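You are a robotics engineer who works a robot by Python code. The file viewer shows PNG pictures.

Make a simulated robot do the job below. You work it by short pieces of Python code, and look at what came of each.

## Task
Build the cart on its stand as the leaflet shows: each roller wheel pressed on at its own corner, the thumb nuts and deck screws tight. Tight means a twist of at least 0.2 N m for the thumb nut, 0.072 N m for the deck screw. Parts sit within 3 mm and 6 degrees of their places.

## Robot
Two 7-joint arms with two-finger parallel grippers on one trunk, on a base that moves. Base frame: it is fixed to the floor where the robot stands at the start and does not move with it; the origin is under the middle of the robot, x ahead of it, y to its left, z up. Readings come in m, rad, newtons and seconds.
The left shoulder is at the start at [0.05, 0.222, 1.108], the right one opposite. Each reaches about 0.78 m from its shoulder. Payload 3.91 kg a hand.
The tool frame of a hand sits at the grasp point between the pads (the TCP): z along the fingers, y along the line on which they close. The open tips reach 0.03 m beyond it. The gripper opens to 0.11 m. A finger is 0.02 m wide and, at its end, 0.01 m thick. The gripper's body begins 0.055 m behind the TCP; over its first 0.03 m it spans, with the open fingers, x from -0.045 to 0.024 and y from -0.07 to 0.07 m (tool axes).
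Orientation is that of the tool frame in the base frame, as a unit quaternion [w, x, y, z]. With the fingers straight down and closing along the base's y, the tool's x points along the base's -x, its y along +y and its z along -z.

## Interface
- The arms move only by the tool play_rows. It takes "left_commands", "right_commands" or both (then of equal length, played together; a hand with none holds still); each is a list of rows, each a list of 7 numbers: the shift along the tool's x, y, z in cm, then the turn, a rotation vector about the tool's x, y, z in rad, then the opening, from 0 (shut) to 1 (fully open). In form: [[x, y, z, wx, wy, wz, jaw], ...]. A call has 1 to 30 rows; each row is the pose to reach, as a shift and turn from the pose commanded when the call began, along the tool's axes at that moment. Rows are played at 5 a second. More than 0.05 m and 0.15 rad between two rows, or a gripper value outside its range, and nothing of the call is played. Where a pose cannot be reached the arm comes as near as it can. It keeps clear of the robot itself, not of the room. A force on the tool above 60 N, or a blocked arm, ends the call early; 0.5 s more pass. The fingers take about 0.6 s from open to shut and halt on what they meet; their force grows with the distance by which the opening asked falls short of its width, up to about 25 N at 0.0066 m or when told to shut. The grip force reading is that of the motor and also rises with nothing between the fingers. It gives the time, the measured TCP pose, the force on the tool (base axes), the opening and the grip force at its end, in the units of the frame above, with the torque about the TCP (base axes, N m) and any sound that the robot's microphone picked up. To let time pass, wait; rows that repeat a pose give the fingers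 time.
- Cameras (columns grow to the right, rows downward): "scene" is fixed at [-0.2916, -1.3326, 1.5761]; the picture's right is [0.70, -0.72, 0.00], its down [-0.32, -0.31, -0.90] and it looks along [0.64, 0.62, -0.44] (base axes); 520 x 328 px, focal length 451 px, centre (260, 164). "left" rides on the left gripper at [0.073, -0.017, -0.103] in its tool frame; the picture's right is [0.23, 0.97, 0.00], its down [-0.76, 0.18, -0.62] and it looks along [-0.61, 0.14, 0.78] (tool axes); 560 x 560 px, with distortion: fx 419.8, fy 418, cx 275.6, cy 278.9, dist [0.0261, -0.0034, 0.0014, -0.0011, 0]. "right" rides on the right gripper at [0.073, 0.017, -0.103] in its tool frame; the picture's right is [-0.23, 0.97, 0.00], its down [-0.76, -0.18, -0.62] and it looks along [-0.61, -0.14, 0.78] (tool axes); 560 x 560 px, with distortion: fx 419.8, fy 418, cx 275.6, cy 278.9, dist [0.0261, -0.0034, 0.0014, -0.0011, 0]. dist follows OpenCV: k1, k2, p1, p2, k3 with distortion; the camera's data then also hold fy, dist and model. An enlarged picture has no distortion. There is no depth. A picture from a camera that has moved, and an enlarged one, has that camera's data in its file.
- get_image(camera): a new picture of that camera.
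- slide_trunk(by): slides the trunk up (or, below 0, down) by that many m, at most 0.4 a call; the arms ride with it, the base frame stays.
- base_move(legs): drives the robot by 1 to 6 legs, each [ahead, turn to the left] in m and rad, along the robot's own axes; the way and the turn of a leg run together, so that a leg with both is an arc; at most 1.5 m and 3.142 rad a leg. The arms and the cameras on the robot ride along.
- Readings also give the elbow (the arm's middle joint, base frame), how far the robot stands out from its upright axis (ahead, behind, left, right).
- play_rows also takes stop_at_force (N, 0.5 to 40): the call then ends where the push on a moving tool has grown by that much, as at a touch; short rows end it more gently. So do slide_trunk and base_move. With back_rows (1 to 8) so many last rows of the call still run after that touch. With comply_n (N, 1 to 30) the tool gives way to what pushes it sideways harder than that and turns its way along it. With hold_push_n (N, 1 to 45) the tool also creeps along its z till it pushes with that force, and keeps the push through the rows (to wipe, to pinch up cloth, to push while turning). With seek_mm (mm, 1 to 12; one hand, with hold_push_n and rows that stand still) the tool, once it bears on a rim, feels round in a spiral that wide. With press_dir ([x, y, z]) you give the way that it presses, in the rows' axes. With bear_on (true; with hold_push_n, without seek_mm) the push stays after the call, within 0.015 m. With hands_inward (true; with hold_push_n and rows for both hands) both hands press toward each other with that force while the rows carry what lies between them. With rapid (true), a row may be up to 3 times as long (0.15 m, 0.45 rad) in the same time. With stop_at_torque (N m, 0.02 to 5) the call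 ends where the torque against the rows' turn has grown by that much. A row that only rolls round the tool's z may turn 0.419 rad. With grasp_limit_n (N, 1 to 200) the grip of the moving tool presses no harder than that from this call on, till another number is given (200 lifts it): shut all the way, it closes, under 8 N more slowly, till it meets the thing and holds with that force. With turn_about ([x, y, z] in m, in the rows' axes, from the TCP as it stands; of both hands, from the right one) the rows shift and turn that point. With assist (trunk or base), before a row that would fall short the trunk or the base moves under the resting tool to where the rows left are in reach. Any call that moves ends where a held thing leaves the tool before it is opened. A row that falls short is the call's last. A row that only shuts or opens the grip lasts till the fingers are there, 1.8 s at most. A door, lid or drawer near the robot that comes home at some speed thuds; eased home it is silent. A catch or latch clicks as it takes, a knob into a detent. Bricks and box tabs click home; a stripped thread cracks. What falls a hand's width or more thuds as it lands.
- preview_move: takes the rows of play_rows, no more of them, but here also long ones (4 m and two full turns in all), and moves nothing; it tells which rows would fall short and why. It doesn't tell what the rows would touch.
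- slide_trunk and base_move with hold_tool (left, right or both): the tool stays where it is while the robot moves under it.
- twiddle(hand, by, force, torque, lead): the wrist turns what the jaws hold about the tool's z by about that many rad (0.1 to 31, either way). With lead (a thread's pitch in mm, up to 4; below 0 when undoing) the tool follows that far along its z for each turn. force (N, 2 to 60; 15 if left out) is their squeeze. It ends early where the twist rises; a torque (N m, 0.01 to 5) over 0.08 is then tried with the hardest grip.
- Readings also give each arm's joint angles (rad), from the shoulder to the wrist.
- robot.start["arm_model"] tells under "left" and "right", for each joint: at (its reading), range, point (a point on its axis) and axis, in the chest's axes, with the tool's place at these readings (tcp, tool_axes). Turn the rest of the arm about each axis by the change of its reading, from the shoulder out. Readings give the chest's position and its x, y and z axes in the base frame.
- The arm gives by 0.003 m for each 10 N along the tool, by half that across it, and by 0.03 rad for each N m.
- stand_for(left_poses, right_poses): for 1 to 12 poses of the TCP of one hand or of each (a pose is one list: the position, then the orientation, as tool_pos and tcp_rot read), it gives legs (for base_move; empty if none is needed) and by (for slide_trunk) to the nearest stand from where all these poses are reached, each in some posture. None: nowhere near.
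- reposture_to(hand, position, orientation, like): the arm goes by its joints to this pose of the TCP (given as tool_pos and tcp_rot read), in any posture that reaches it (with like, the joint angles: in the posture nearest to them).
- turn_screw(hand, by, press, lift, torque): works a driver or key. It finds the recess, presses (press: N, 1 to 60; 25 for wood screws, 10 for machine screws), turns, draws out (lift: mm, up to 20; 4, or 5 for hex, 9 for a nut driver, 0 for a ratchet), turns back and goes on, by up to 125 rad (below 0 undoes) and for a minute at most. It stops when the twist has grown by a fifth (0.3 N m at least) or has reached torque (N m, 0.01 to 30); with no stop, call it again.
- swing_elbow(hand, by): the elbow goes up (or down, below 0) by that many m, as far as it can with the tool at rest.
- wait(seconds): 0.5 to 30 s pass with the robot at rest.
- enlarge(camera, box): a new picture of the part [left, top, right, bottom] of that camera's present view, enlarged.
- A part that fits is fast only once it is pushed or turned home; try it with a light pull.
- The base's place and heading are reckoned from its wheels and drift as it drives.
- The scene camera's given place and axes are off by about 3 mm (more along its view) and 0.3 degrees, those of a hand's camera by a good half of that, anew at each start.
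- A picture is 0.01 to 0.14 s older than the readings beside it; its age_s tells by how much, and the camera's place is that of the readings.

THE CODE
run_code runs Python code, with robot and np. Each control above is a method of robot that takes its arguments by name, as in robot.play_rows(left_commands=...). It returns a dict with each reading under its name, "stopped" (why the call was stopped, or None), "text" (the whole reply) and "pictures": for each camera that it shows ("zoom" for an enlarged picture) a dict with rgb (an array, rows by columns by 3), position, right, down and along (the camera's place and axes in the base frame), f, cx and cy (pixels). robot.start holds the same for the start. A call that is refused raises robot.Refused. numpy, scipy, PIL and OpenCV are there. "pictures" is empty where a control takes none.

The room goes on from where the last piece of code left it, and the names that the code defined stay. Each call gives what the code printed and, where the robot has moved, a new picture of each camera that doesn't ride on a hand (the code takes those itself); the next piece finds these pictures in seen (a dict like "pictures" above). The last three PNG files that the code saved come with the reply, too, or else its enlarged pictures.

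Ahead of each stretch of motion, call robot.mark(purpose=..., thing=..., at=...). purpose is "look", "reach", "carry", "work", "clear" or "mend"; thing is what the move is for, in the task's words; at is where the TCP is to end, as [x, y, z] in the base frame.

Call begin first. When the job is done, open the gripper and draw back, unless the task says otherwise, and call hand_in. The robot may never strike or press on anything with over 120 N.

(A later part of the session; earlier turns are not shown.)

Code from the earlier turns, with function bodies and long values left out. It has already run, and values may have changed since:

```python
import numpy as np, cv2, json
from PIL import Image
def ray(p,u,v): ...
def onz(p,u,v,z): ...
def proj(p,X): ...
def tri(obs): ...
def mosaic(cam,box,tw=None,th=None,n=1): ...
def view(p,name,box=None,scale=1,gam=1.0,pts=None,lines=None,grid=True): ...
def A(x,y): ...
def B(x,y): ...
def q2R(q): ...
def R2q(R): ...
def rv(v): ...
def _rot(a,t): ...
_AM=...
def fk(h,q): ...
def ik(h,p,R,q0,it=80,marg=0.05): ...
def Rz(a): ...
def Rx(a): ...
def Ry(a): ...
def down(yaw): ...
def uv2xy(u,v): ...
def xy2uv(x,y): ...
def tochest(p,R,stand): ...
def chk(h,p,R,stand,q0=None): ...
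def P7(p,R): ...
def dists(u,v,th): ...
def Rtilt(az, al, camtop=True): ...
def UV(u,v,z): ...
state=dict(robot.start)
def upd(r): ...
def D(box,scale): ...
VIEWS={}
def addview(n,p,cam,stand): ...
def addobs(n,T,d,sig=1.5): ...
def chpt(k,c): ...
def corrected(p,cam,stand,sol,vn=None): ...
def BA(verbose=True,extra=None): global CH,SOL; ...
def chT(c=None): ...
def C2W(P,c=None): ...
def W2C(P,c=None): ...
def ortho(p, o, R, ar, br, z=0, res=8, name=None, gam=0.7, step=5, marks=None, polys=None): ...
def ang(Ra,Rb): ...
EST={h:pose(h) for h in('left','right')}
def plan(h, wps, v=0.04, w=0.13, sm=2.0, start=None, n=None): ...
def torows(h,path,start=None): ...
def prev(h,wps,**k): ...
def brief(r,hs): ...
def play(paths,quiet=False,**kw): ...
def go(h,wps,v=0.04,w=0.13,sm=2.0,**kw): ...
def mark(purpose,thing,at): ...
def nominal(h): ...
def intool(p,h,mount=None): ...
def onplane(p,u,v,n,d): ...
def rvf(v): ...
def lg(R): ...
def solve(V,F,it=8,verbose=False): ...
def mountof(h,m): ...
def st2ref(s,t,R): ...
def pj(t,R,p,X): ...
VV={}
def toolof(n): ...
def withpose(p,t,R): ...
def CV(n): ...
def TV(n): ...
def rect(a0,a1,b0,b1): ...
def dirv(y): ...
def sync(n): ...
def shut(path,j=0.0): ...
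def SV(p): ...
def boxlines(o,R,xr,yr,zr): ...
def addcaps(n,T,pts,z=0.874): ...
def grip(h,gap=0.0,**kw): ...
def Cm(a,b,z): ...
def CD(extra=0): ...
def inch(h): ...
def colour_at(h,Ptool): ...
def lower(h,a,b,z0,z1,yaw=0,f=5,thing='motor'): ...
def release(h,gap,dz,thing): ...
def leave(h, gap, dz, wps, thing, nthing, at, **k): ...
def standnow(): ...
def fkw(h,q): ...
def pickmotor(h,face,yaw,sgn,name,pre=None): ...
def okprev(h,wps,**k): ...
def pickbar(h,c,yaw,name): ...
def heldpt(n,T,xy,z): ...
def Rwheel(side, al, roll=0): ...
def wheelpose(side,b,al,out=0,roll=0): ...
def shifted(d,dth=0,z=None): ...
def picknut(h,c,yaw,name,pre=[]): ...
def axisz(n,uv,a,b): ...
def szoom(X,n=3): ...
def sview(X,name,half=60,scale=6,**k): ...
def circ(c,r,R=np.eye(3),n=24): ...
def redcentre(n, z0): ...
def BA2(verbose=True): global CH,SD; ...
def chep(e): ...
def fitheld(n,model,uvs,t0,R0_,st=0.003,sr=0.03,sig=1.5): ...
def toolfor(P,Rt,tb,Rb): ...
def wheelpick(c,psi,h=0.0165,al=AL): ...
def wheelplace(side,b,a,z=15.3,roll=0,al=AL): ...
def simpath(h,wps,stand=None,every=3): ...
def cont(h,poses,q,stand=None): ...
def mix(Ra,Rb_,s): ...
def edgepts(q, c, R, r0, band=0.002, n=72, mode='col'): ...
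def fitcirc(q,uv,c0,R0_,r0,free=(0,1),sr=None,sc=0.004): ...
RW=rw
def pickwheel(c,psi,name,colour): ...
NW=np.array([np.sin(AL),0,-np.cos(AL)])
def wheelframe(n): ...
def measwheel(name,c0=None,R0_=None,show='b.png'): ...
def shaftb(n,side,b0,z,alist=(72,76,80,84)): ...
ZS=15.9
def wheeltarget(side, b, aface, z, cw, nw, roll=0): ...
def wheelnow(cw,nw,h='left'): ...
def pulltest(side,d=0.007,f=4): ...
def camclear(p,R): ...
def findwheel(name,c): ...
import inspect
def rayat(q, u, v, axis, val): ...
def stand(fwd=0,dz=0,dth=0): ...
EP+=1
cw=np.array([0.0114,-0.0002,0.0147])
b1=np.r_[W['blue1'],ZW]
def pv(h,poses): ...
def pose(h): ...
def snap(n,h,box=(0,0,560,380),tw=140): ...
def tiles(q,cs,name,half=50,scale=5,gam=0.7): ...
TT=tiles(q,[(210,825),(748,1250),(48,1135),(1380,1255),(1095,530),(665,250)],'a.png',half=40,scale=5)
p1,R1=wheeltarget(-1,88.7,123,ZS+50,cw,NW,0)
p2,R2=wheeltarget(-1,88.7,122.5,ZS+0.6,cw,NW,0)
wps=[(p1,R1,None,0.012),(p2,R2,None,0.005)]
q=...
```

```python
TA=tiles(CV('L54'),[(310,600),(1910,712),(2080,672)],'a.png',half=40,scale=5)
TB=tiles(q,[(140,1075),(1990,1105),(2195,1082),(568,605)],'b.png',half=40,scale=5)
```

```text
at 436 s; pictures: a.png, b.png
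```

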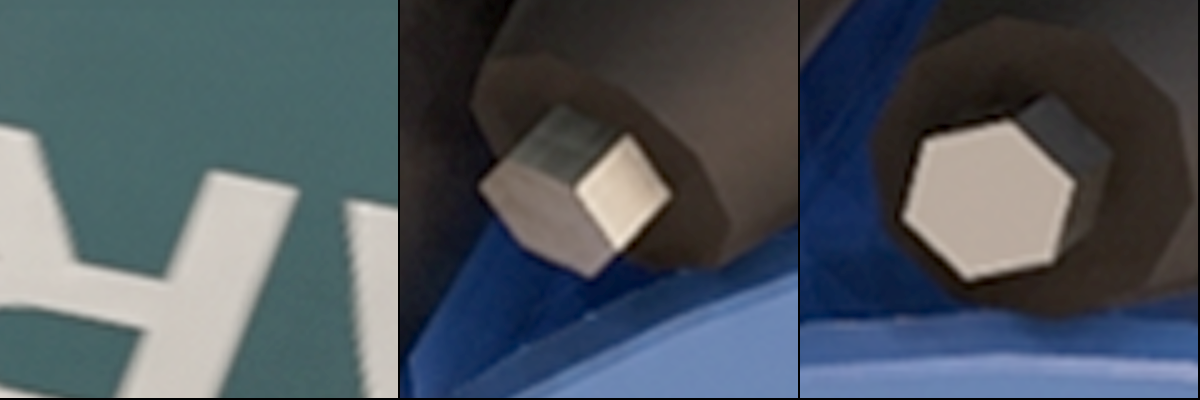

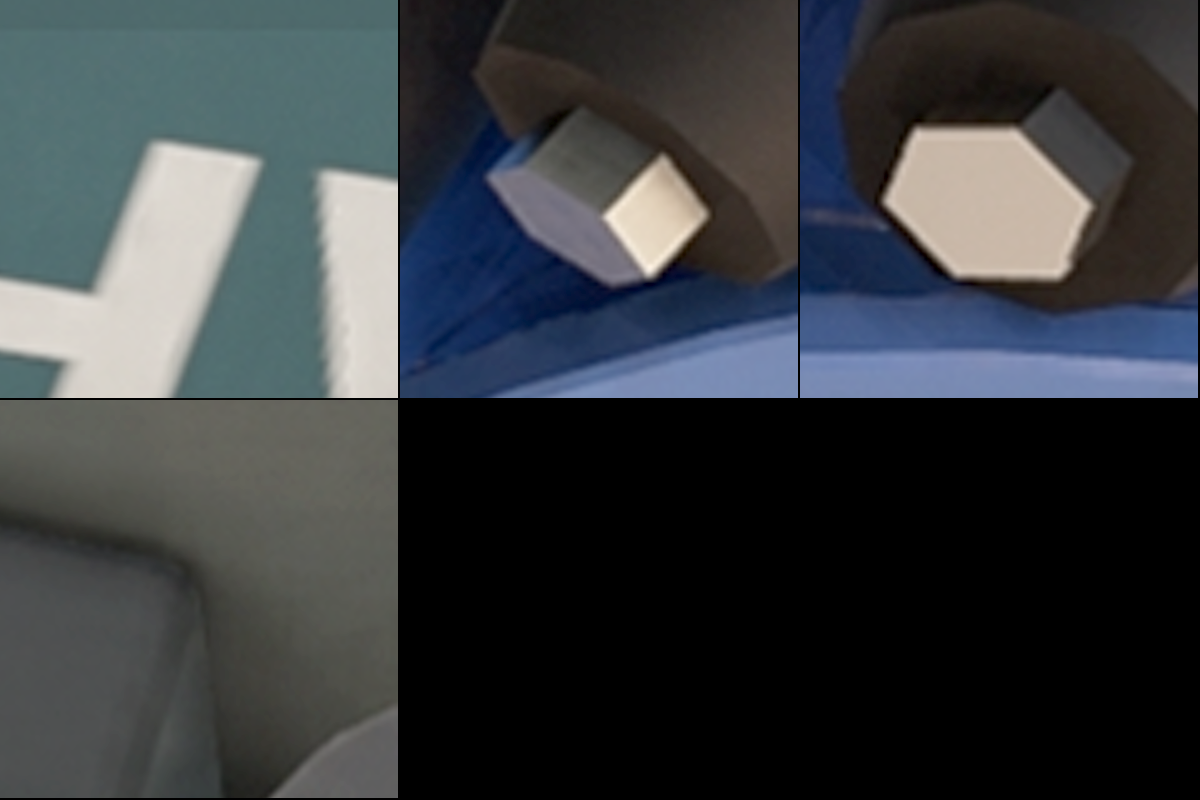

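```python
addobs('L54',TA,{'@Rn':(299,190),'bwA':(573,188),'bwB':(988,199)})
addobs('L55',TB,{'@Rn':(262,159),'bwA':(603,217),'bwB':(987,203),'lipNa':(186,575)})
wheelnow(cw,NW); BA2(0); sync('L55'); c,n=wheelnow(cw,NW); print(np.round(VV['P@Rn']*1000,2),np.round(W2C(VV['PlipNa'])*1000,1))
print(np.round(rayat(CV('L54'),*TA(299,190),0,-66.07),2),np.round(rayat(CV('L55'),*TB(262,159),0,-66.07),2),np.round(rayat(CV('L54'),*TT(635,595),0,-88.5),2))
```

```text
disc [-122.5   88.7   16.5] normal yaw/pitch deg -0.0 0.0 bore mouth [-93.   88.7  16.5]
disc [-122.08   88.21   18.94] normal yaw/pitch deg 0.11 -0.18 bore mouth [-92.58  88.27  19.03]
[-70.36   5.64  33.78] [-78.   31.  -24.3]
[-66.07   3.8   30.42] [-66.07   3.86  32.03] [-88.5   88.88  16.1 ]
at 436 s; pictures: none, as the robot has not moved
```

```python
src=inspect.getsource(BA2).replace("    SD,cost=solve(V,F)","    for f_,vs_ in PRI:\n        if all(v_ in V for v_ in vs_): F.append((f_,vs_,0,'pr'))\n    SD,cost=solve(V,F)")
PRI=[(lambda P:np.array([(P[0]+0.06607)/1e-4]),['P@Rn']),(lambda P:np.array([(P[2]-VV['PlipFb'][2])/4e-4]),['PlipNa'])]
BA2SRC=src; exec(src)
BA2(0); sync('L55'); c,n=wheelnow(cw,NW); print(np.round(VV['P@Rn']*1000,2),np.round(W2C(VV['PlipNa'])*1000,1),np.round(rayat(CV('L54'),*TT(635,595),0,-88.5),2))
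```

```text
disc [-122.1    88.21   17.83] normal yaw/pitch deg 0.06 -0.14 bore mouth [-92.6   88.24  17.9 ]
[-66.08   3.79  30.7 ] [-74.5  30.  -28.4] [-88.5   88.89  16.2 ]
at 436 s; pictures: none, as the robot has not moved
```

```python
pa,Ra=wheeltarget(-1,88.8,120,16.3,cw,NW,0); pb,Rb=wheeltarget(-1,88.8,94,16.3,cw,NW,0)
mark('work','orange roller wheel',wheeltarget(-1,88.8,98.5,16.3,cw,NW,0)[0])
r=go('left',[(pa,Ra),(pb,Rb)],v=0.003,sm=1,stop_at_force=8); wheelnow(cw,NW)
p=snap('L56','left'); q=CV('L56'); view(p,'a.png',gam=0.7,scale=0.5)
TC=tiles(q,[proj(q,VV[k])[0] for k in('PbwA','PlipNa')]+[proj(q,Cm(*(VV['P@Rn']*1000)))[0]],'b.png',half=40,scale=5)
```

```text
left err mm [-5.9  0.9 -0.1] mrad [-1.3  2.8 -7.8]
STOPPED stopped in row 11 (left hand): the force on the tool changed by as much as was asked; the commanded pose now lies on the row's line, as far along as the tool got
t=438.4 left pos [0.4462, -0.176, 0.9128] gap 0.0689 grip 25.2 F [-0.9, -1.1, -0.1] T [0.02, 0.02, -0.27] q [1.65, 0.28, -2.24, 2.12, -2.3, 1.24, -0.87]
  >> left joints allow a turn about the tool's z of: [2.443, -4.712] | heard: snap | stopped in row 11 (left hand): the force on the tool changed by as much as was asked; the commanded pose now lies on the row's line, as far along as the tool got
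disc [-100.03   88.89   16.21] normal yaw/pitch deg -0.45 0.15 bore mouth [-70.53  88.66  16.14]
L56 mount [  70.5  -15.4 -104.1] [1.9 1.6 1.7]
at 438 s; pictures: scene, a.png, b.png
```

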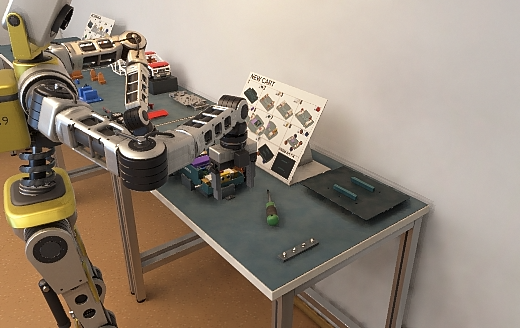

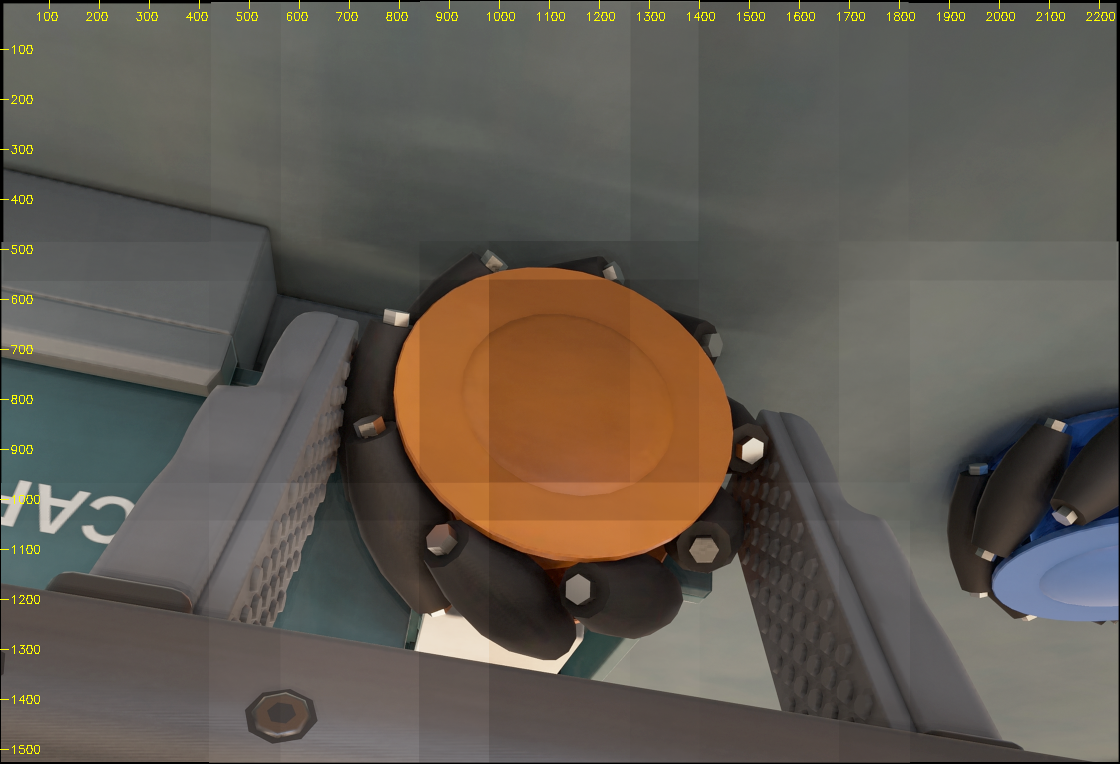

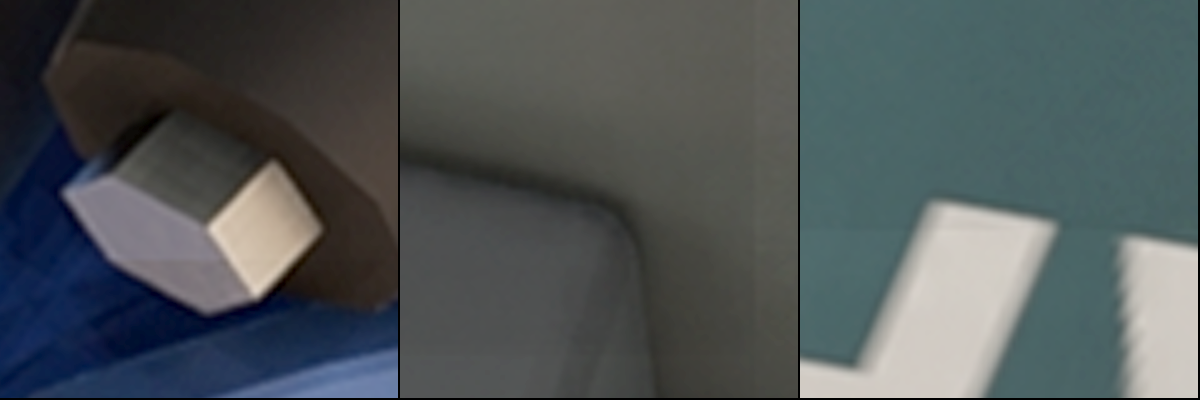

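```python
EP+=1; VIEWS['L56']['ep']=EP
addobs('L56',TC,{'bwA':(208,229),'lipNa':(620,218),'@Rn':(1058,222)})
BA2(0); sync('L56'); wheelnow(cw,NW); print(np.round(VV['E%d'%EP]*1000,2))
mark('work','orange roller wheel',EST['left'][0])
r=pulltest(-1,f=5)
p=snap('L57','left'); tiles(p,[TC(1058,222),(1100,700)],'b.png',half=40,scale=5)
q=CV('L54'); c1=b1.copy()
for band in (0.006,0.004,0.003):
    uv=edgepts(q,c1,np.eye(3),RW,band=band); c1,_,_=fitcirc(q,uv,c1,np.eye(3),RW)
print(c1); view(q,'a.png',[1700,480,2240,980],gam=0.7,scale=1,lines=[circ(c1,RW,n=72)])
```

```text
disc [-99.93  88.97  16.45] normal yaw/pitch deg -0.26 0.22 bore mouth [-70.43  88.84  16.34]
[ 0.45  0.83 -9.4 ]
left err mm [ 4.6 -1.2  0.2] mrad [-0.8 -0.7 10.3]
STOPPED stopped in row 5 (left hand): the force on the tool changed by as much as was asked; the commanded pose now lies on the row's line, as far along as the tool got
t=440.0 left pos [0.4444, -0.1756, 0.9132] gap 0.0689 grip 24.8 F [0.2, -0.5, -1.9] T [-0.01, 0.01, 0.03] q [1.65, 0.27, -2.24, 2.13, -2.29, 1.25, -0.86]
  >> left joints allow a turn about the tool's z of: [2.443, -4.712] | stopped in row 5 (left hand): the force on the tool changed by as much as was asked; the commanded pose now lies on the row's line, as far along as the tool got
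moved mm 2.3
L57 mount [  71.1  -16.9 -102.3] [ 1.5 -1.1  1. ]
circle: n 61 inl 45 x [0.54 1.7  0.   0.  ] tilt deg [ 0. -0.]
circle: n 61 inl 45 x [-0.01  0.05 -0.   -0.  ] tilt deg [-0.  0.]
circle: n 63 inl 35 x [-0.05 -0.05 -0.   -0.  ] tilt deg [-0.  0.]
[ 0.5027 -0.0395  0.879 ]
at 440 s; pictures: scene, b.png, a.png
```

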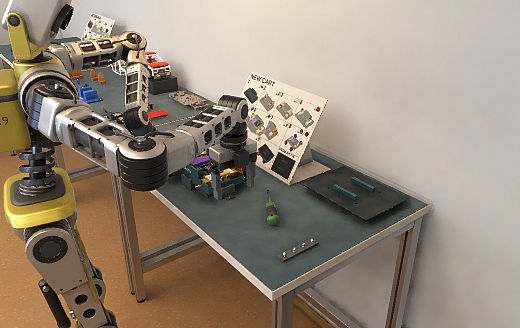

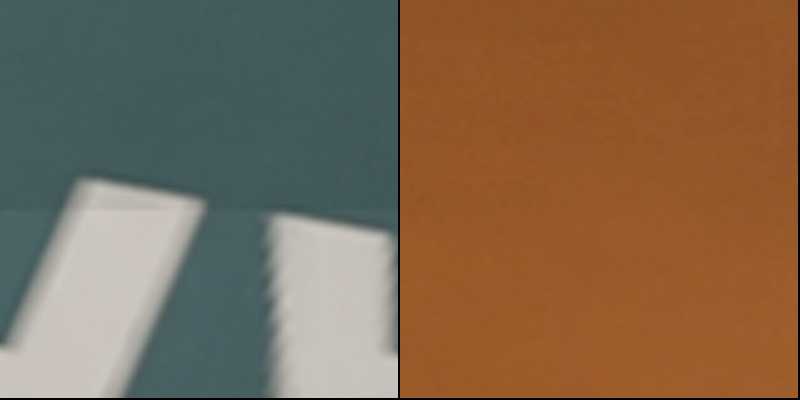

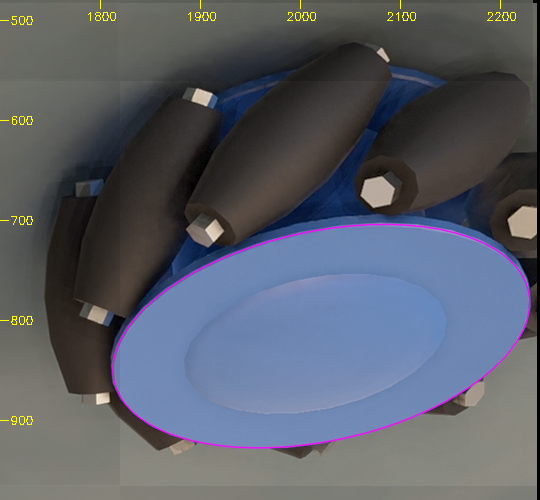

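```python
psi=np.radians(-90); pp,Rp_=wheelpick(c1,psi); p0,R0=EST['left']
wps=[(p0+[0,0,0.07],None,None,0.035),(np.array([0.475,-0.09,0.995]),mix(R0,Rp_,0.5)),(pp+[0,0,0.08],mix(R0,Rp_,0.92)),(pp+[0,0,0.05],Rp_,0.082,0.025)]
simpath('left',wps,every=4)
if okprev('left',wps):
    r=leave('left',0.084,0.07,wps[1:],'orange roller wheel','blue roller wheel',pp)
    EP+=1
    c0=findwheel('L58',c1)
```

```text
0 0.0 [ 1.56  0.36 -2.12  2.16 -2.32  1.36 -0.95] elbow z 1.22
4 0.0 [ 1.57  0.63 -1.86  2.28 -2.11  1.37 -1.04] elbow z 1.23
8 0.0 [ 1.4   1.   -1.64  2.26 -1.88  1.13 -1.1 ] elbow z 1.21
12 0.0 [ 1.19  1.26 -1.5   2.16 -1.5   0.86 -1.26] elbow z 1.2
16 0.0 [ 0.91  1.39 -1.41  1.97 -0.88  0.67 -1.62] elbow z 1.2
20 0.0 [ 0.63  1.36 -1.29  1.82 -0.41  0.63 -1.93] elbow z 1.17
21 0.0 [ 0.59  1.35 -1.27  1.81 -0.39  0.63 -1.94] elbow z 1.17
22 rows: every row is in reach
left err mm [-0.2 -0.4 -1.3] mrad [-1.7 -3.9 -6.4]
t=445.1 left pos [0.5039, -0.0233, 0.924] gap 0.0823 grip 0.1 F [-0.1, -0.7, 0.4] T [-0.03, 0.01, -0.03] q [1.1, 1.34, -1.84, 1.8, -0.15, 0.6, -2.13]
  >> left joints allow a turn about the tool's z of: [1.047, -5.411]
L58 mount [  74.1  -18.8 -105.3] [2.7 1.  1.7]
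circle: n 68 inl 47 x [0.2  0.55 0.   0.  ] tilt deg [-0. -0.]
circle: n 71 inl 59 x [0.04 0.02 0.   0.  ] tilt deg [-0.  0.]
circle: n 72 inl 62 x [-0.   -0.01  0.    0.  ] tilt deg [-0.  0.]
[ 0.5029 -0.0389  0.879 ]
at 445 s; pictures: scene, a.png
```

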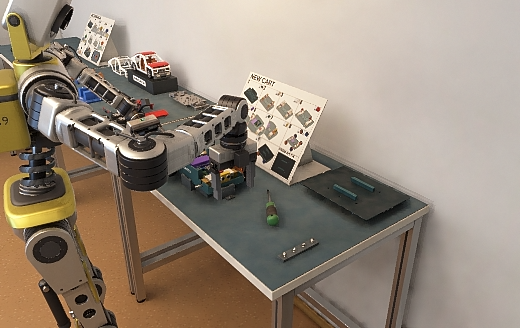

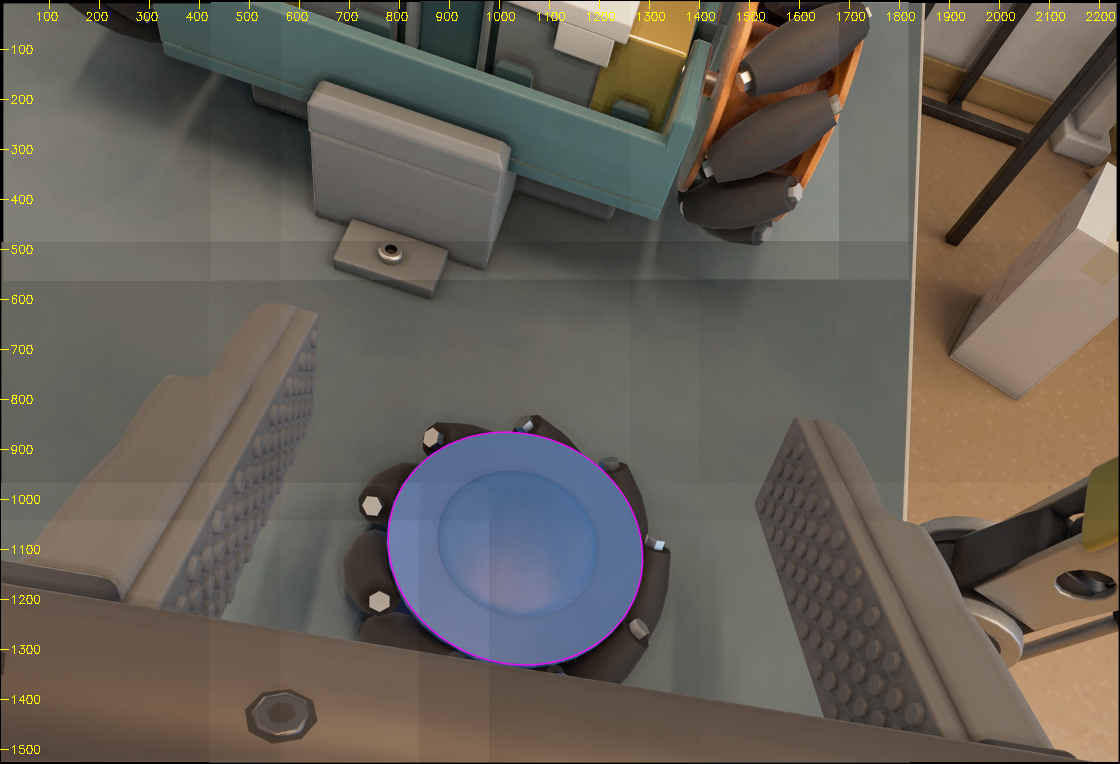

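```python
ok=pickwheel(c0,psi,'L59','blue'); print(ok,state['left_finger_gap'])
if ok: cw,NWm=measwheel('L59')
TT=tiles(CV('L58'),[(782,500),(1310,435),(330,105)],'c.png',half=40,scale=5)
```

```text
left err mm [1.1 0.4 1.4] mrad [ 5.4 -0.2 -0.4]
t=447.6 left pos [0.5054, -0.0219, 0.8767] gap 0.0823 grip 0.0 F [0.7, 0.5, 0.2] T [-0.01, 0.0, -0.01] q [1.0, 1.24, -1.86, 1.66, -0.01, 0.62, -2.31]
  >> left joints allow a turn about the tool's z of: [1.396, -5.76]
[ 68.1224  94.6327 144.0408]
left err mm [1.1 0.5 1.4] mrad [ 5.4 -0.2 -0.4]
t=448.6 left pos [0.5054, -0.0218, 0.8767] gap 0.0694 grip 25.4 F [-0.5, 0.0, 0.1] T [0.0, -0.02, -0.01] q [0.99, 1.24, -1.86, 1.66, -0.01, 0.62, -2.31]
  >> left joints allow a turn about the tool's z of: [1.396, -5.76]
L59 mount [  72.9  -18.5 -104.3] [ 4.  -1.9 -1.1]
True 0.0694
circle: n 69 inl 43 x [-0.39 -0.02 -0.81 -0.  ] tilt deg [-0.46  0.29]
circle: n 67 inl 52 x [-0.07 -0.04  0.07 -0.  ] tilt deg [ 0.09 -0.41]
circle: n 71 inl 63 x [-0.24 -0.03 -0.19 -0.  ] tilt deg [ 0.26 -0.13]
disc centre [11.06 -0.08 16.38] pitch 64.25 side 0.1
at 449 s; pictures: scene, a.png, b.png, c.png
```

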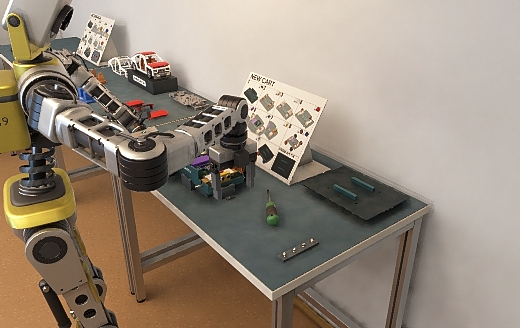

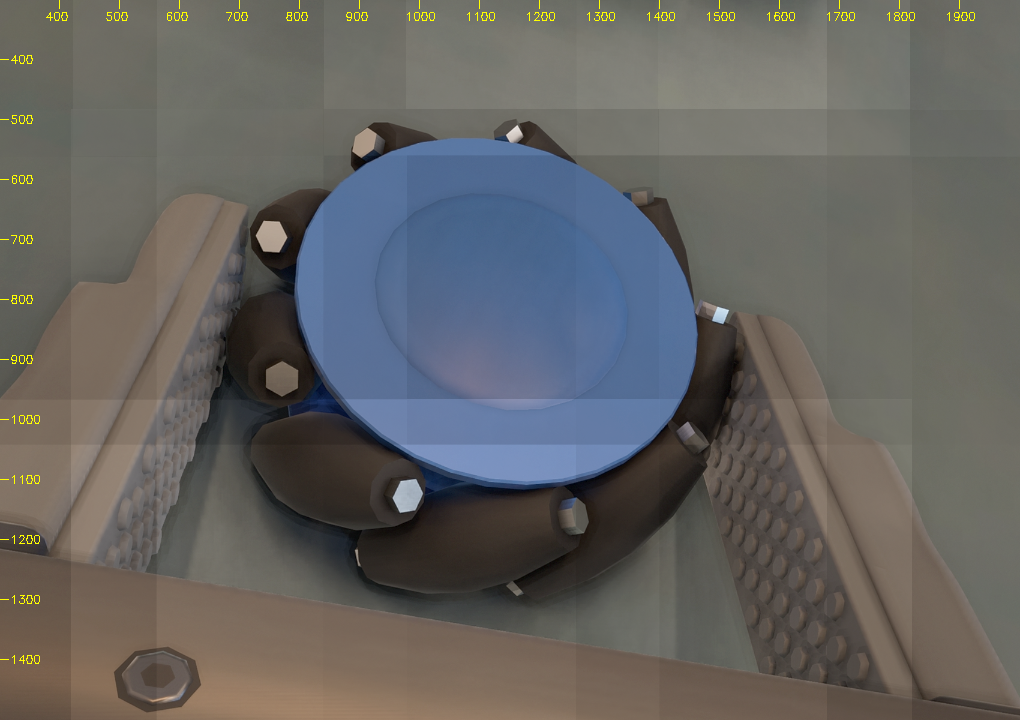

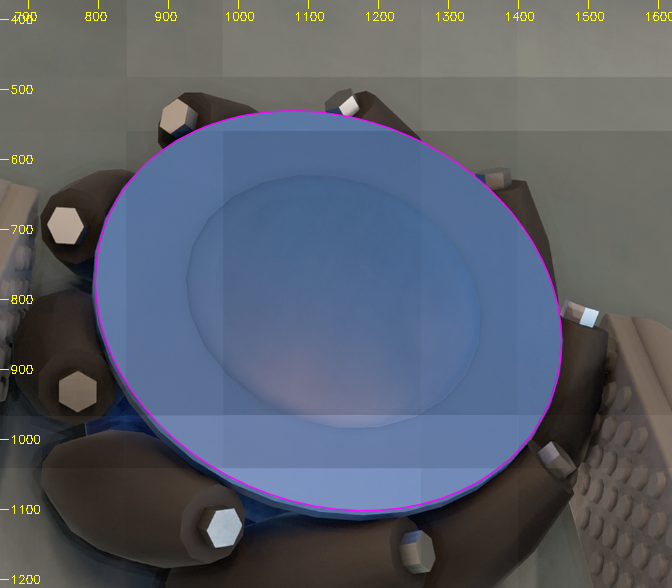

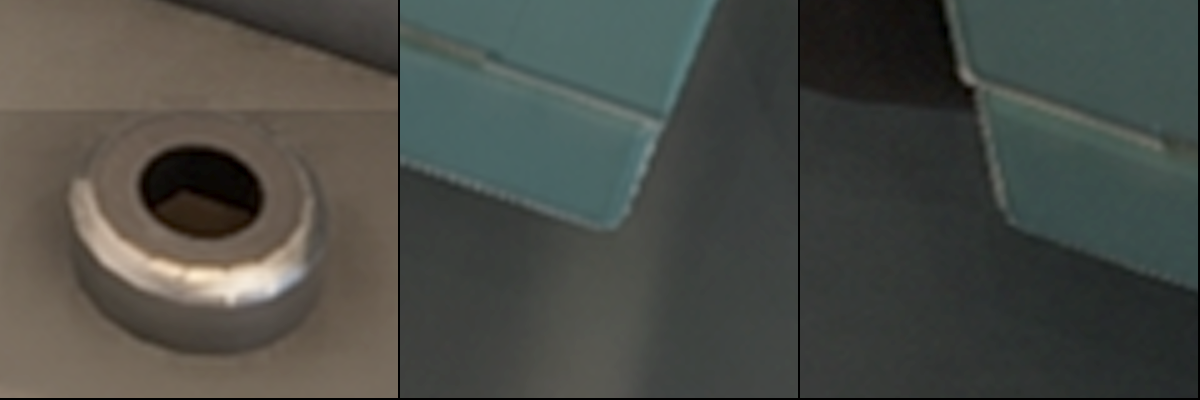

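```python
addobs('L58',TT,{'sscrL':(202,191),'cNL':(617,233),'cFL':(1010,226)})
BA2(0); print(np.round(VV['S2']*1000,2),np.round(VV['E%d'%EP]*1000,2))
cw=np.array([0.0111,-0.0001,0.0163]); roll=0
ph,Rh=wheeltarget(-1,-88.4,124,ZS+65,cw,NW,roll); p0,R0=EST['left']
wps=[(p0+[0,0,0.05],R0,None,0.025),(np.array([0.485,-0.06,0.99]),mix(R0,Rh,0.25)),(np.array([0.43,-0.2,1.02]),mix(R0,Rh,0.72)),(ph+[0.002,0.015,0.02],Rh),(ph,Rh,None,0.02)]
simpath('left',wps,every=4)
print([tuple(np.round(W2C(p+R@cw)*1000).astype(int).tolist()) for p,R,_ in plan('left',wps)])
if okprev('left',wps):
    mark('carry','blue roller wheel',wheeltarget(-1,-88.4,124,ZS,cw,NW,roll)[0])
    r=go('left',wps)
    p=snap('L60','left'); measwheel('L60',show=None); q=CV('L60')
    pts={'postNR':Cm(-54.1,-58.2,56.7),'pinN':Cm(-64.25,0,63.7),'cNR':Cm(-66.07,-125.1,0),'shaft':Cm(-88.5,-88.2,ZS),'postFR':Cm(54.1,-58.2,56.7),'postFL':Cm(54.1,58.2,56.7)}
    for k,v in pts.items(): print(k,np.round(proj(q,v)[0]))
    view(q,'a.png',gam=0.7,scale=0.5)
```

```text
[-2.21  1.48 -3.36] [-0.44  0.19 -2.82]
0 0.0 [ 0.93  1.26 -1.76  1.68 -0.09  0.63 -2.25] elbow z 1.17
4 0.0 [ 1.09  1.38 -1.66  1.95 -0.69  0.59 -1.73] elbow z 1.2
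8 0.0 [ 1.26  1.24 -1.57  2.18 -1.46  0.8  -1.16] elbow z 1.2
12 0.0 [ 1.39  0.84 -1.56  2.25 -1.85  1.18 -0.9 ] elbow z 1.2
16 0.0 [ 1.6   0.28 -1.76  2.06 -1.94  1.4  -0.87] elbow z 1.24
20 0.0 [ 1.58 -0.17 -1.86  1.69 -2.    1.51 -1.03] elbow z 1.24
21 0.0 [ 1.56 -0.17 -1.85  1.67 -2.02  1.52 -1.04] elbow z 1.23
[(-54, 230, 6), (-54, 230, 25), (-55, 227, 47), (-59, 220, 64), (-63, 210, 78), (-68, 200, 92), (-72, 189, 103), (-77, 174, 109), (-83, 156, 112), (-89, 139, 114), (-94, 122, 116), (-99, 105, 118), (-103, 88, 120), (-108, 71, 123), (-112, 51, 123), (-115, 28, 120), (-118, 1, 115), (-120, -26, 109), (-122, -53, 104), (-124, -74, 95), (-124, -85, 85), (-124, -88, 81)]
22 rows: every row is in reach
left err mm [ 1.5 -2.9 -0.6] mrad [1.9 3.1 4.1]
t=453.5 left pos [0.3989, -0.3514, 0.9782] gap 0.0694 grip 25.0 F [-1.5, -0.7, -1.9] T [0.0, 0.0, -0.03] q [1.78, -0.26, -2.03, 1.65, -1.81, 1.28, -0.97]
  >> left joints allow a turn about the tool's z of: [1.92, -4.538]
L60 mount [  69.8  -14.9 -103.4] [-0.7  0.8  2.5]
circle: n 68 inl 48 x [-0.32 -0.19 -0.6  -0.  ] tilt deg [-0.06  0.21]
circle: n 70 inl 56 x [-0.08 -0.02  0.02 -0.  ] tilt deg [ 0.04 -0.26]
circle: n 72 inl 66 x [-0.34  0.08 -0.24 -0.  ] tilt deg [-0.09 -0.24]
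disc centre [11.18 -0.12 16.37] pitch 64.29 side 0.12
postNR [1283. 1007.]
pinN [1768. 1107.]
cNR [823. 472.]
shaft [1138.  500.]
postFR [1101. 1291.]
postFL [1699. 1390.]
at 453 s; pictures: scene, a.png
```

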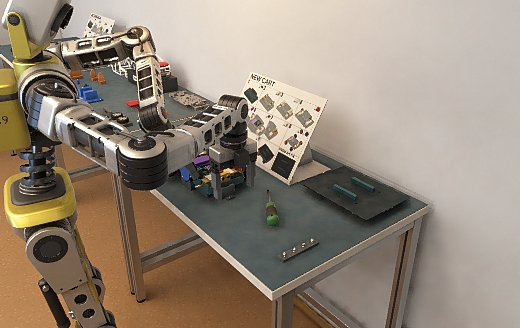

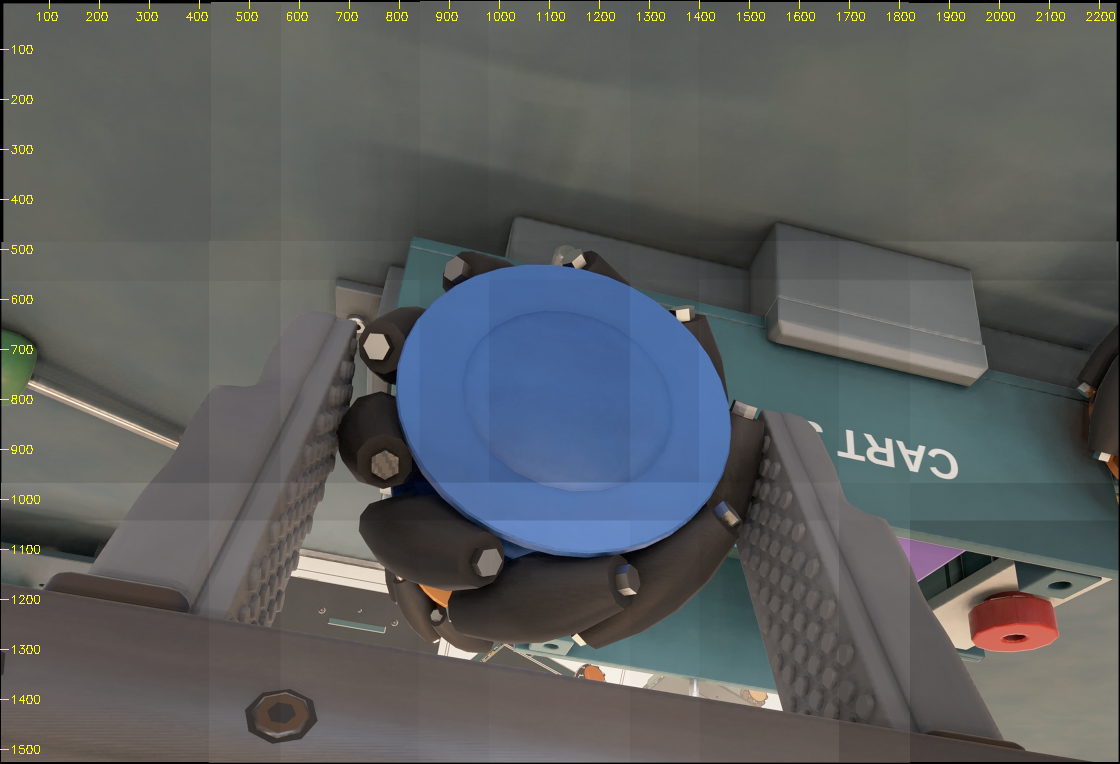

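```python
TT=tiles(q,[(828,480),(1103,1292),(2120,1170),(1135,515),(1935,540),proj(q,Cm(*(VV['P@Rn']*1000)))[0],(1556,450),(1030,438),(678,560)],'a.png',half=40,scale=5)
```

```text
at 453 s; pictures: a.png
```

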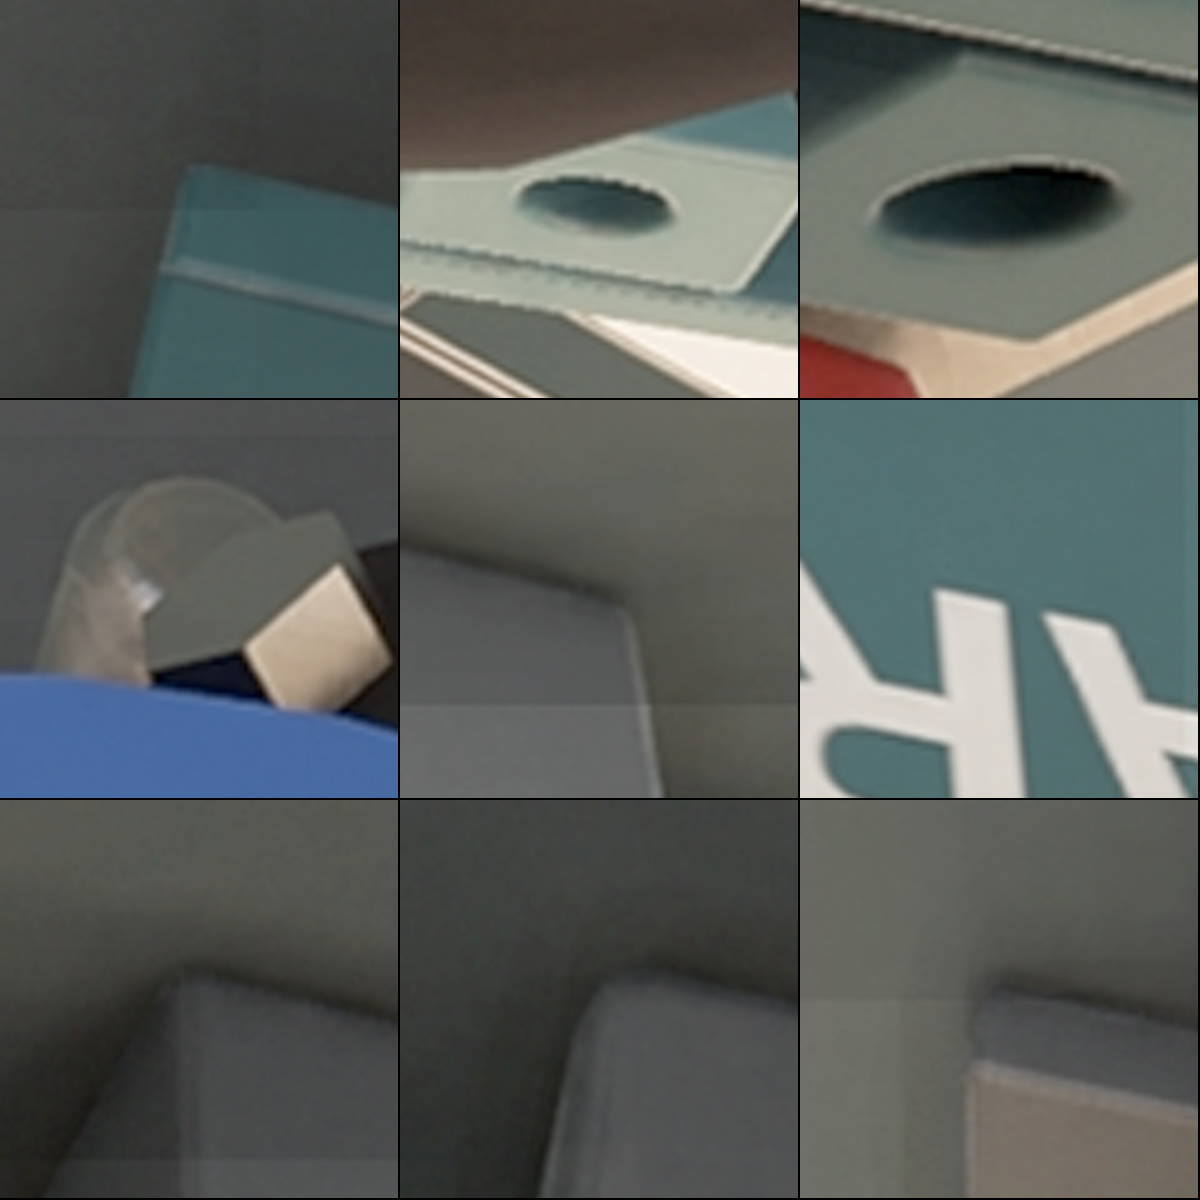

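```python
addobs('L60',TT,{'cNR':(191,163),'postFR':(595,205),'postNL':(998,208),'lipNa':(622,607),'@Rn':(1005,604),'lipNb':(180,985)})
BA2(0); sync('L60'); q=CV('L60'); print(np.round(VV['S2']*1000,2),np.round(VV['E%d'%EP]*1000,2))
sh=rayat(q,*TT(200,550),0,-88.5); print(np.round(sh,2)); wheelnow(cw,NW)
p1,R1=wheeltarget(-1,sh[1],123,ZS+50,cw,NW,0); p2,R2=wheeltarget(-1,sh[1],122.5,ZS+0.4,cw,NW,0)
wps=[(p1,R1,None,0.012),(p2,R2,None,0.005)]
if abs(sh[1]+88.4)<1.2 and abs(sh[2]-16)<1.2 and okprev('left',wps):
    mark('carry','blue roller wheel',p2)
    r=go('left',wps,sm=1,stop_at_force=5)
    p=snap('L61','left'); q=CV('L61'); view(q,'a.png',gam=0.7,scale=0.5)
    TB=tiles(q,[proj(q,X)[0] for X in (VV['PlipNa'],Cm(*(VV['P@Rn']*1000)),Cm(-74.4,-29.6,-28.3),Cm(-54.1,58.2,56.7))],'b.png',half=40,scale=5)
```

```text
[-2.3   1.26 -2.42] [-0.4   0.35 -2.96]
[-88.5  -88.72  16.63]
disc [-121.4   -90.17   80.89] normal yaw/pitch deg 0.29 0.18 bore mouth [-91.9  -90.02  80.8 ]
14 rows: every row is in reach
left err mm [-0.2 -0.3 -1. ] mrad [-2.6 -4.9  4.3]
t=456.7 left pos [0.3987, -0.3488, 0.9133] gap 0.0694 grip 25.2 F [0.0, 0.6, -0.4] T [0.03, 0.01, 0.03] q [1.5, -0.24, -2.04, 1.56, -2.07, 1.35, -0.98]
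  >> left joints allow a turn about the tool's z of: [2.094, -4.538]
L61 mount [  71.2  -15.9 -103.8] [ 3.2  0.1 -0.3]
at 457 s; pictures: scene, a.png, b.png
```

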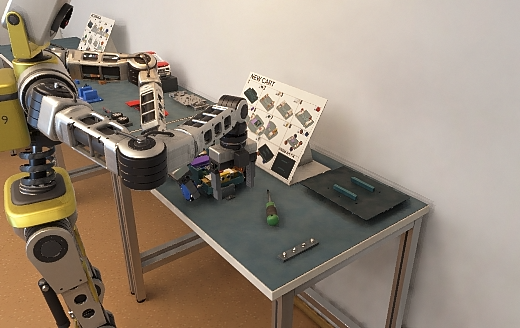

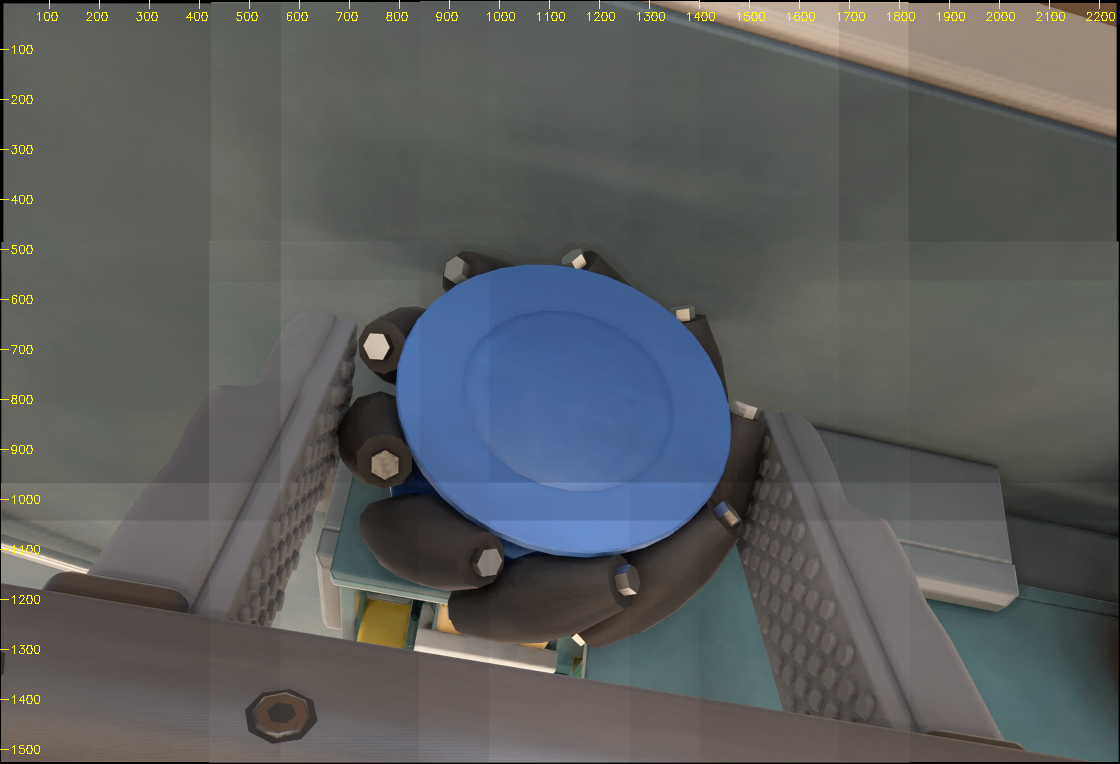

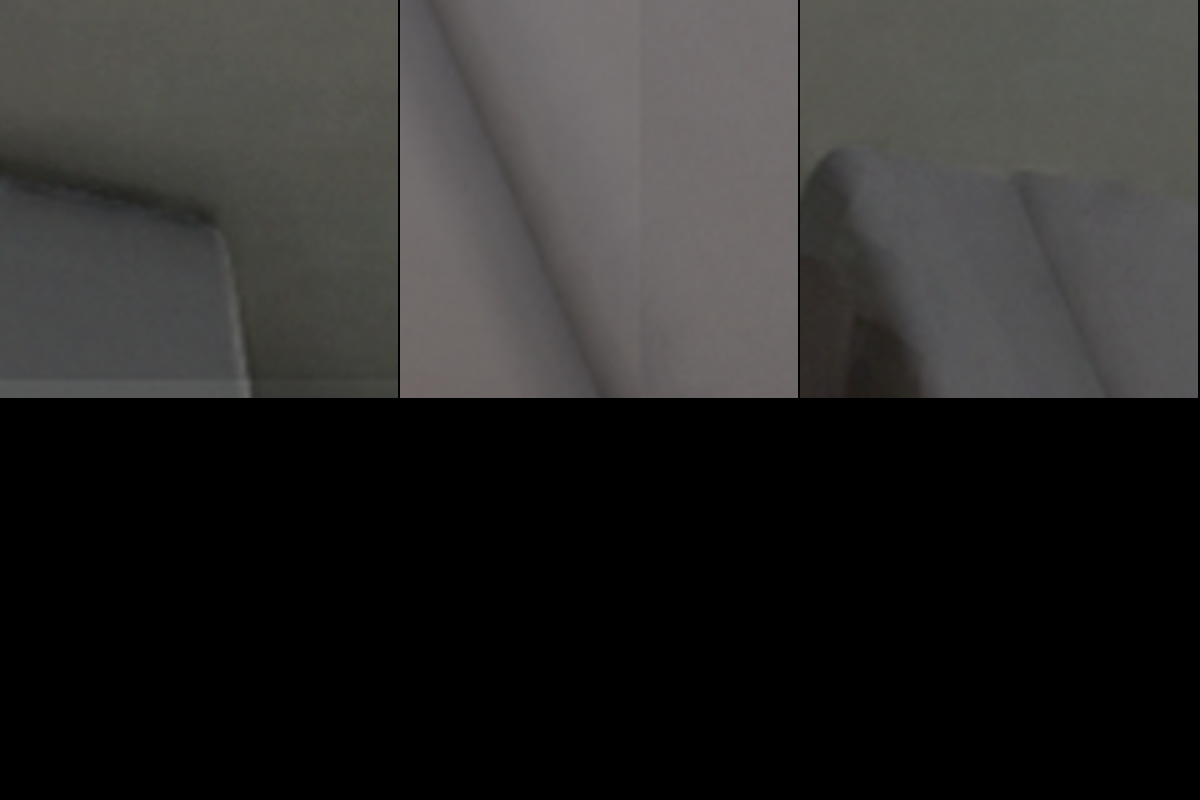

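```python
addobs('L61',TB,{'lipNa':(217,228)})
BA2(0); sync('L61'); c,n=wheelnow(cw,NW); print(np.round(rayat(CV('L61'),662,1158,0,-66.07),1))
if abs(c[1]-sh[1])<2.5 and abs(c[2]-16.3)<2.5:
    pa,Ra=wheeltarget(-1,sh[1],120,16.6,cw,NW,0); pb,Rb=wheeltarget(-1,sh[1],94,16.6,cw,NW,0)
    mark('work','blue roller wheel',wheeltarget(-1,sh[1],99,16.6,cw,NW,0)[0])
    r=go('left',[(pa,Ra),(pb,Rb)],v=0.003,sm=1,stop_at_force=8); wheelnow(cw,NW)
    p=snap('L62','left'); q=CV('L62'); view(p,'a.png',gam=0.7,scale=0.5)
```

```text
disc [-122.3   -88.82   14.98] normal yaw/pitch deg 0.22 -0.21 bore mouth [-92.8  -88.7   15.08]
[ -66.1 -124.3   29.7]
left err mm [-4.9  2.   0.4] mrad [ 1.5  7.  -1.1]
STOPPED stopped in row 11 (left hand): the force on the tool changed by as much as was asked; the commanded pose now lies on the row's line, as far along as the tool got
t=459.7 left pos [0.4222, -0.35, 0.915] gap 0.0694 grip 25.1 F [-1.9, 0.8, -4.0] T [-0.05, -0.13, 0.09] q [1.5, -0.21, -2.04, 1.51, -2.05, 1.31, -1.06]
  >> left joints allow a turn about the tool's z of: [1.92, -4.538] | heard: snap | stopped in row 11 (left hand): the force on the tool changed by as much as was asked; the commanded pose now lies on the row's line, as far along as the tool got
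disc [-99.3  -87.32  17.01] normal yaw/pitch deg -0.06 0.41 bore mouth [-69.8  -87.35  16.8 ]
L62 mount [  69.4  -18.  -102.9] [-1.   1.7  1. ]
at 460 s; pictures: scene, a.png
```

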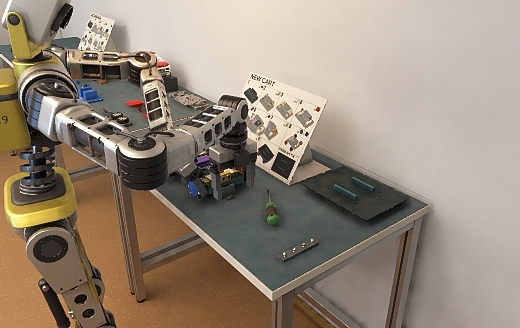

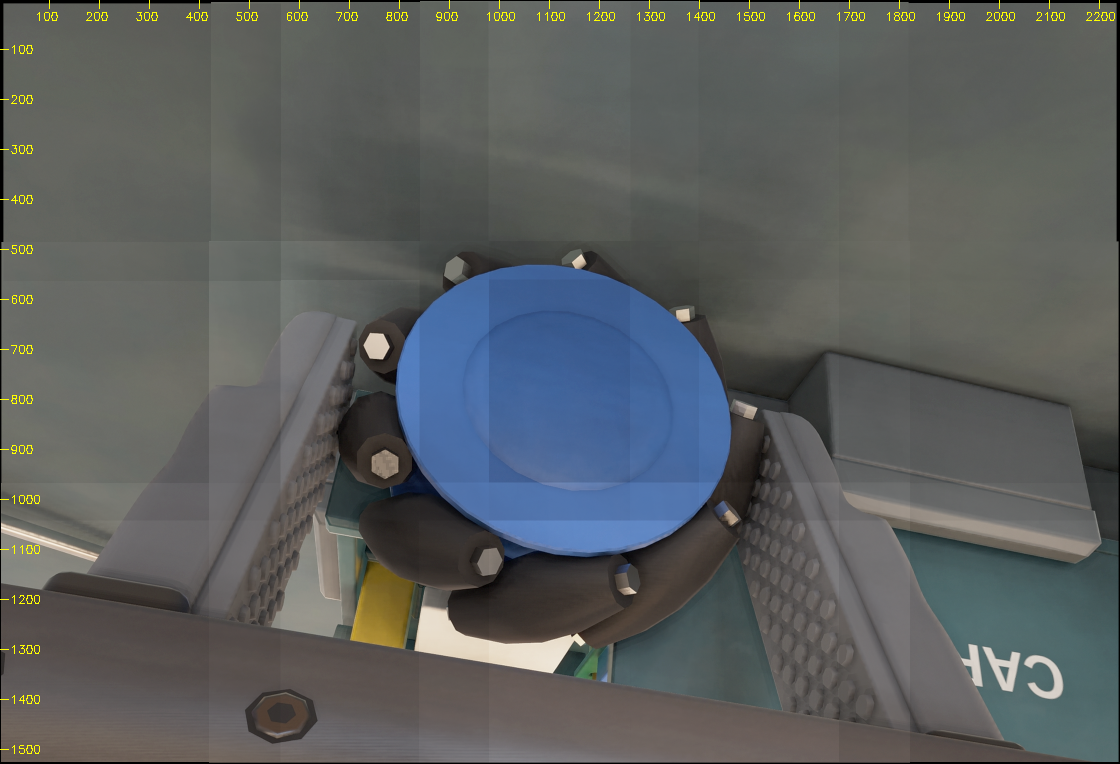

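```python
mark('work','blue roller wheel',EST['left'][0])
r=pulltest(-1,f=6)
p=snap('L63','left'); tiles(p,[(1925,1295),(2080,1360)],'b.png',half=40,scale=5); tiles(CV('L62'),[(1925,1295),(2080,1360)],'a.png',half=40,scale=5)
print(r['text']); print(_AM['left']['rng'],_AM['right']['rng'])
```

```text
left err mm [ 5.9 -2.5 -0.7] mrad [ 1.7 -4.   0.5]
STOPPED stopped in row 5 (left hand): the force on the tool changed by as much as was asked; the commanded pose now lies on the row's line, as far along as the tool got
t=461.2 left pos [0.4212, -0.3516, 0.9143] gap 0.0694 grip 25.2 F [1.6, 1.2, -2.9] T [0.01, 0.0, -0.03] q [1.5, -0.21, -2.04, 1.52, -2.05, 1.31, -1.06]
  >> left joints allow a turn about the tool's z of: [1.92, -4.538] | stopped in row 5 (left hand): the force on the tool changed by as much as was asked; the commanded pose now lies on the row's line, as far along as the tool got
moved mm 0.79
L63 mount [  68.6  -15.3 -103.4] [ 1.8  0.3 -1.8]
time: 461.2
left_tool_pos: [0.4212, -0.3516, 0.9143]
left_tcp_rot: [0.223, 0.063, 0.973, -0.013]
left_ft_force: [1.6, 1.2, -2.9]
left_torque: [0.01, 0.0, -0.03]
left_finger_gap: 0.0694
left_finger_force: 25.2
left_joint angles: [1.504, -0.213, -2.037, 1.517, -2.051, 1.314, -1.056]
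left_elbow: [0.444, -0.1035, 1.2132]
right_tool_pos: [0.3747, -0.5907, 1.0288]
right_tcp_rot: [-0.003, 0.75, 0.662, 0.0]
right_ft_force: [0.8, -0.2, -0.8]
right_torque: [0.0, 0.02, 0.01]
right_finger_gap: 0.0897
right_finger_force: 0.1
right_joint angles: [1.215, 1.194, -1.206, 1.833, -1.684, 1.635, -1.14]
right_elbow: [0.0958, -0.6585, 1.2012]
left joints allow a turn about the tool's z of: [1.92, -4.538]
trunk travel left (down, up): [-0.483, 0.0]
robot x, y, heading: [0.0826, -0.1375, -0.301]
stands out: [0.479, 0.293, 0.293, 0.558]
chest position: [0.0793, -0.1373, 1.2406]
chest axes: [[0.9537, -0.3006, -0.0003], [0.3006, 0.9537, -0.0002], [0.0003, 0.0001, 1.0]]
stopped in row 5 (left hand): the force on the tool changed by as much as was asked; the commanded pose now lies on the row's line, as far along as the tool got
[[-1.1519  2.9671]
 [-0.4014  2.5656]
 [-2.5656  2.5656]
 [ 0.0349  2.5133]
 [-2.8623  2.8623]
 [-2.0071  2.0071]
 [-3.002   3.002 ]] [[-1.1519  2.9671]
 [-0.4014  2.5656]
 [-2.5656  2.5656]
 [ 0.0349  2.5133]
 [-2.8623  2.8623]
 [-2.0071  2.0071]
 [-3.002   3.002 ]]
at 461 s; pictures: scene, b.png, a.png
```

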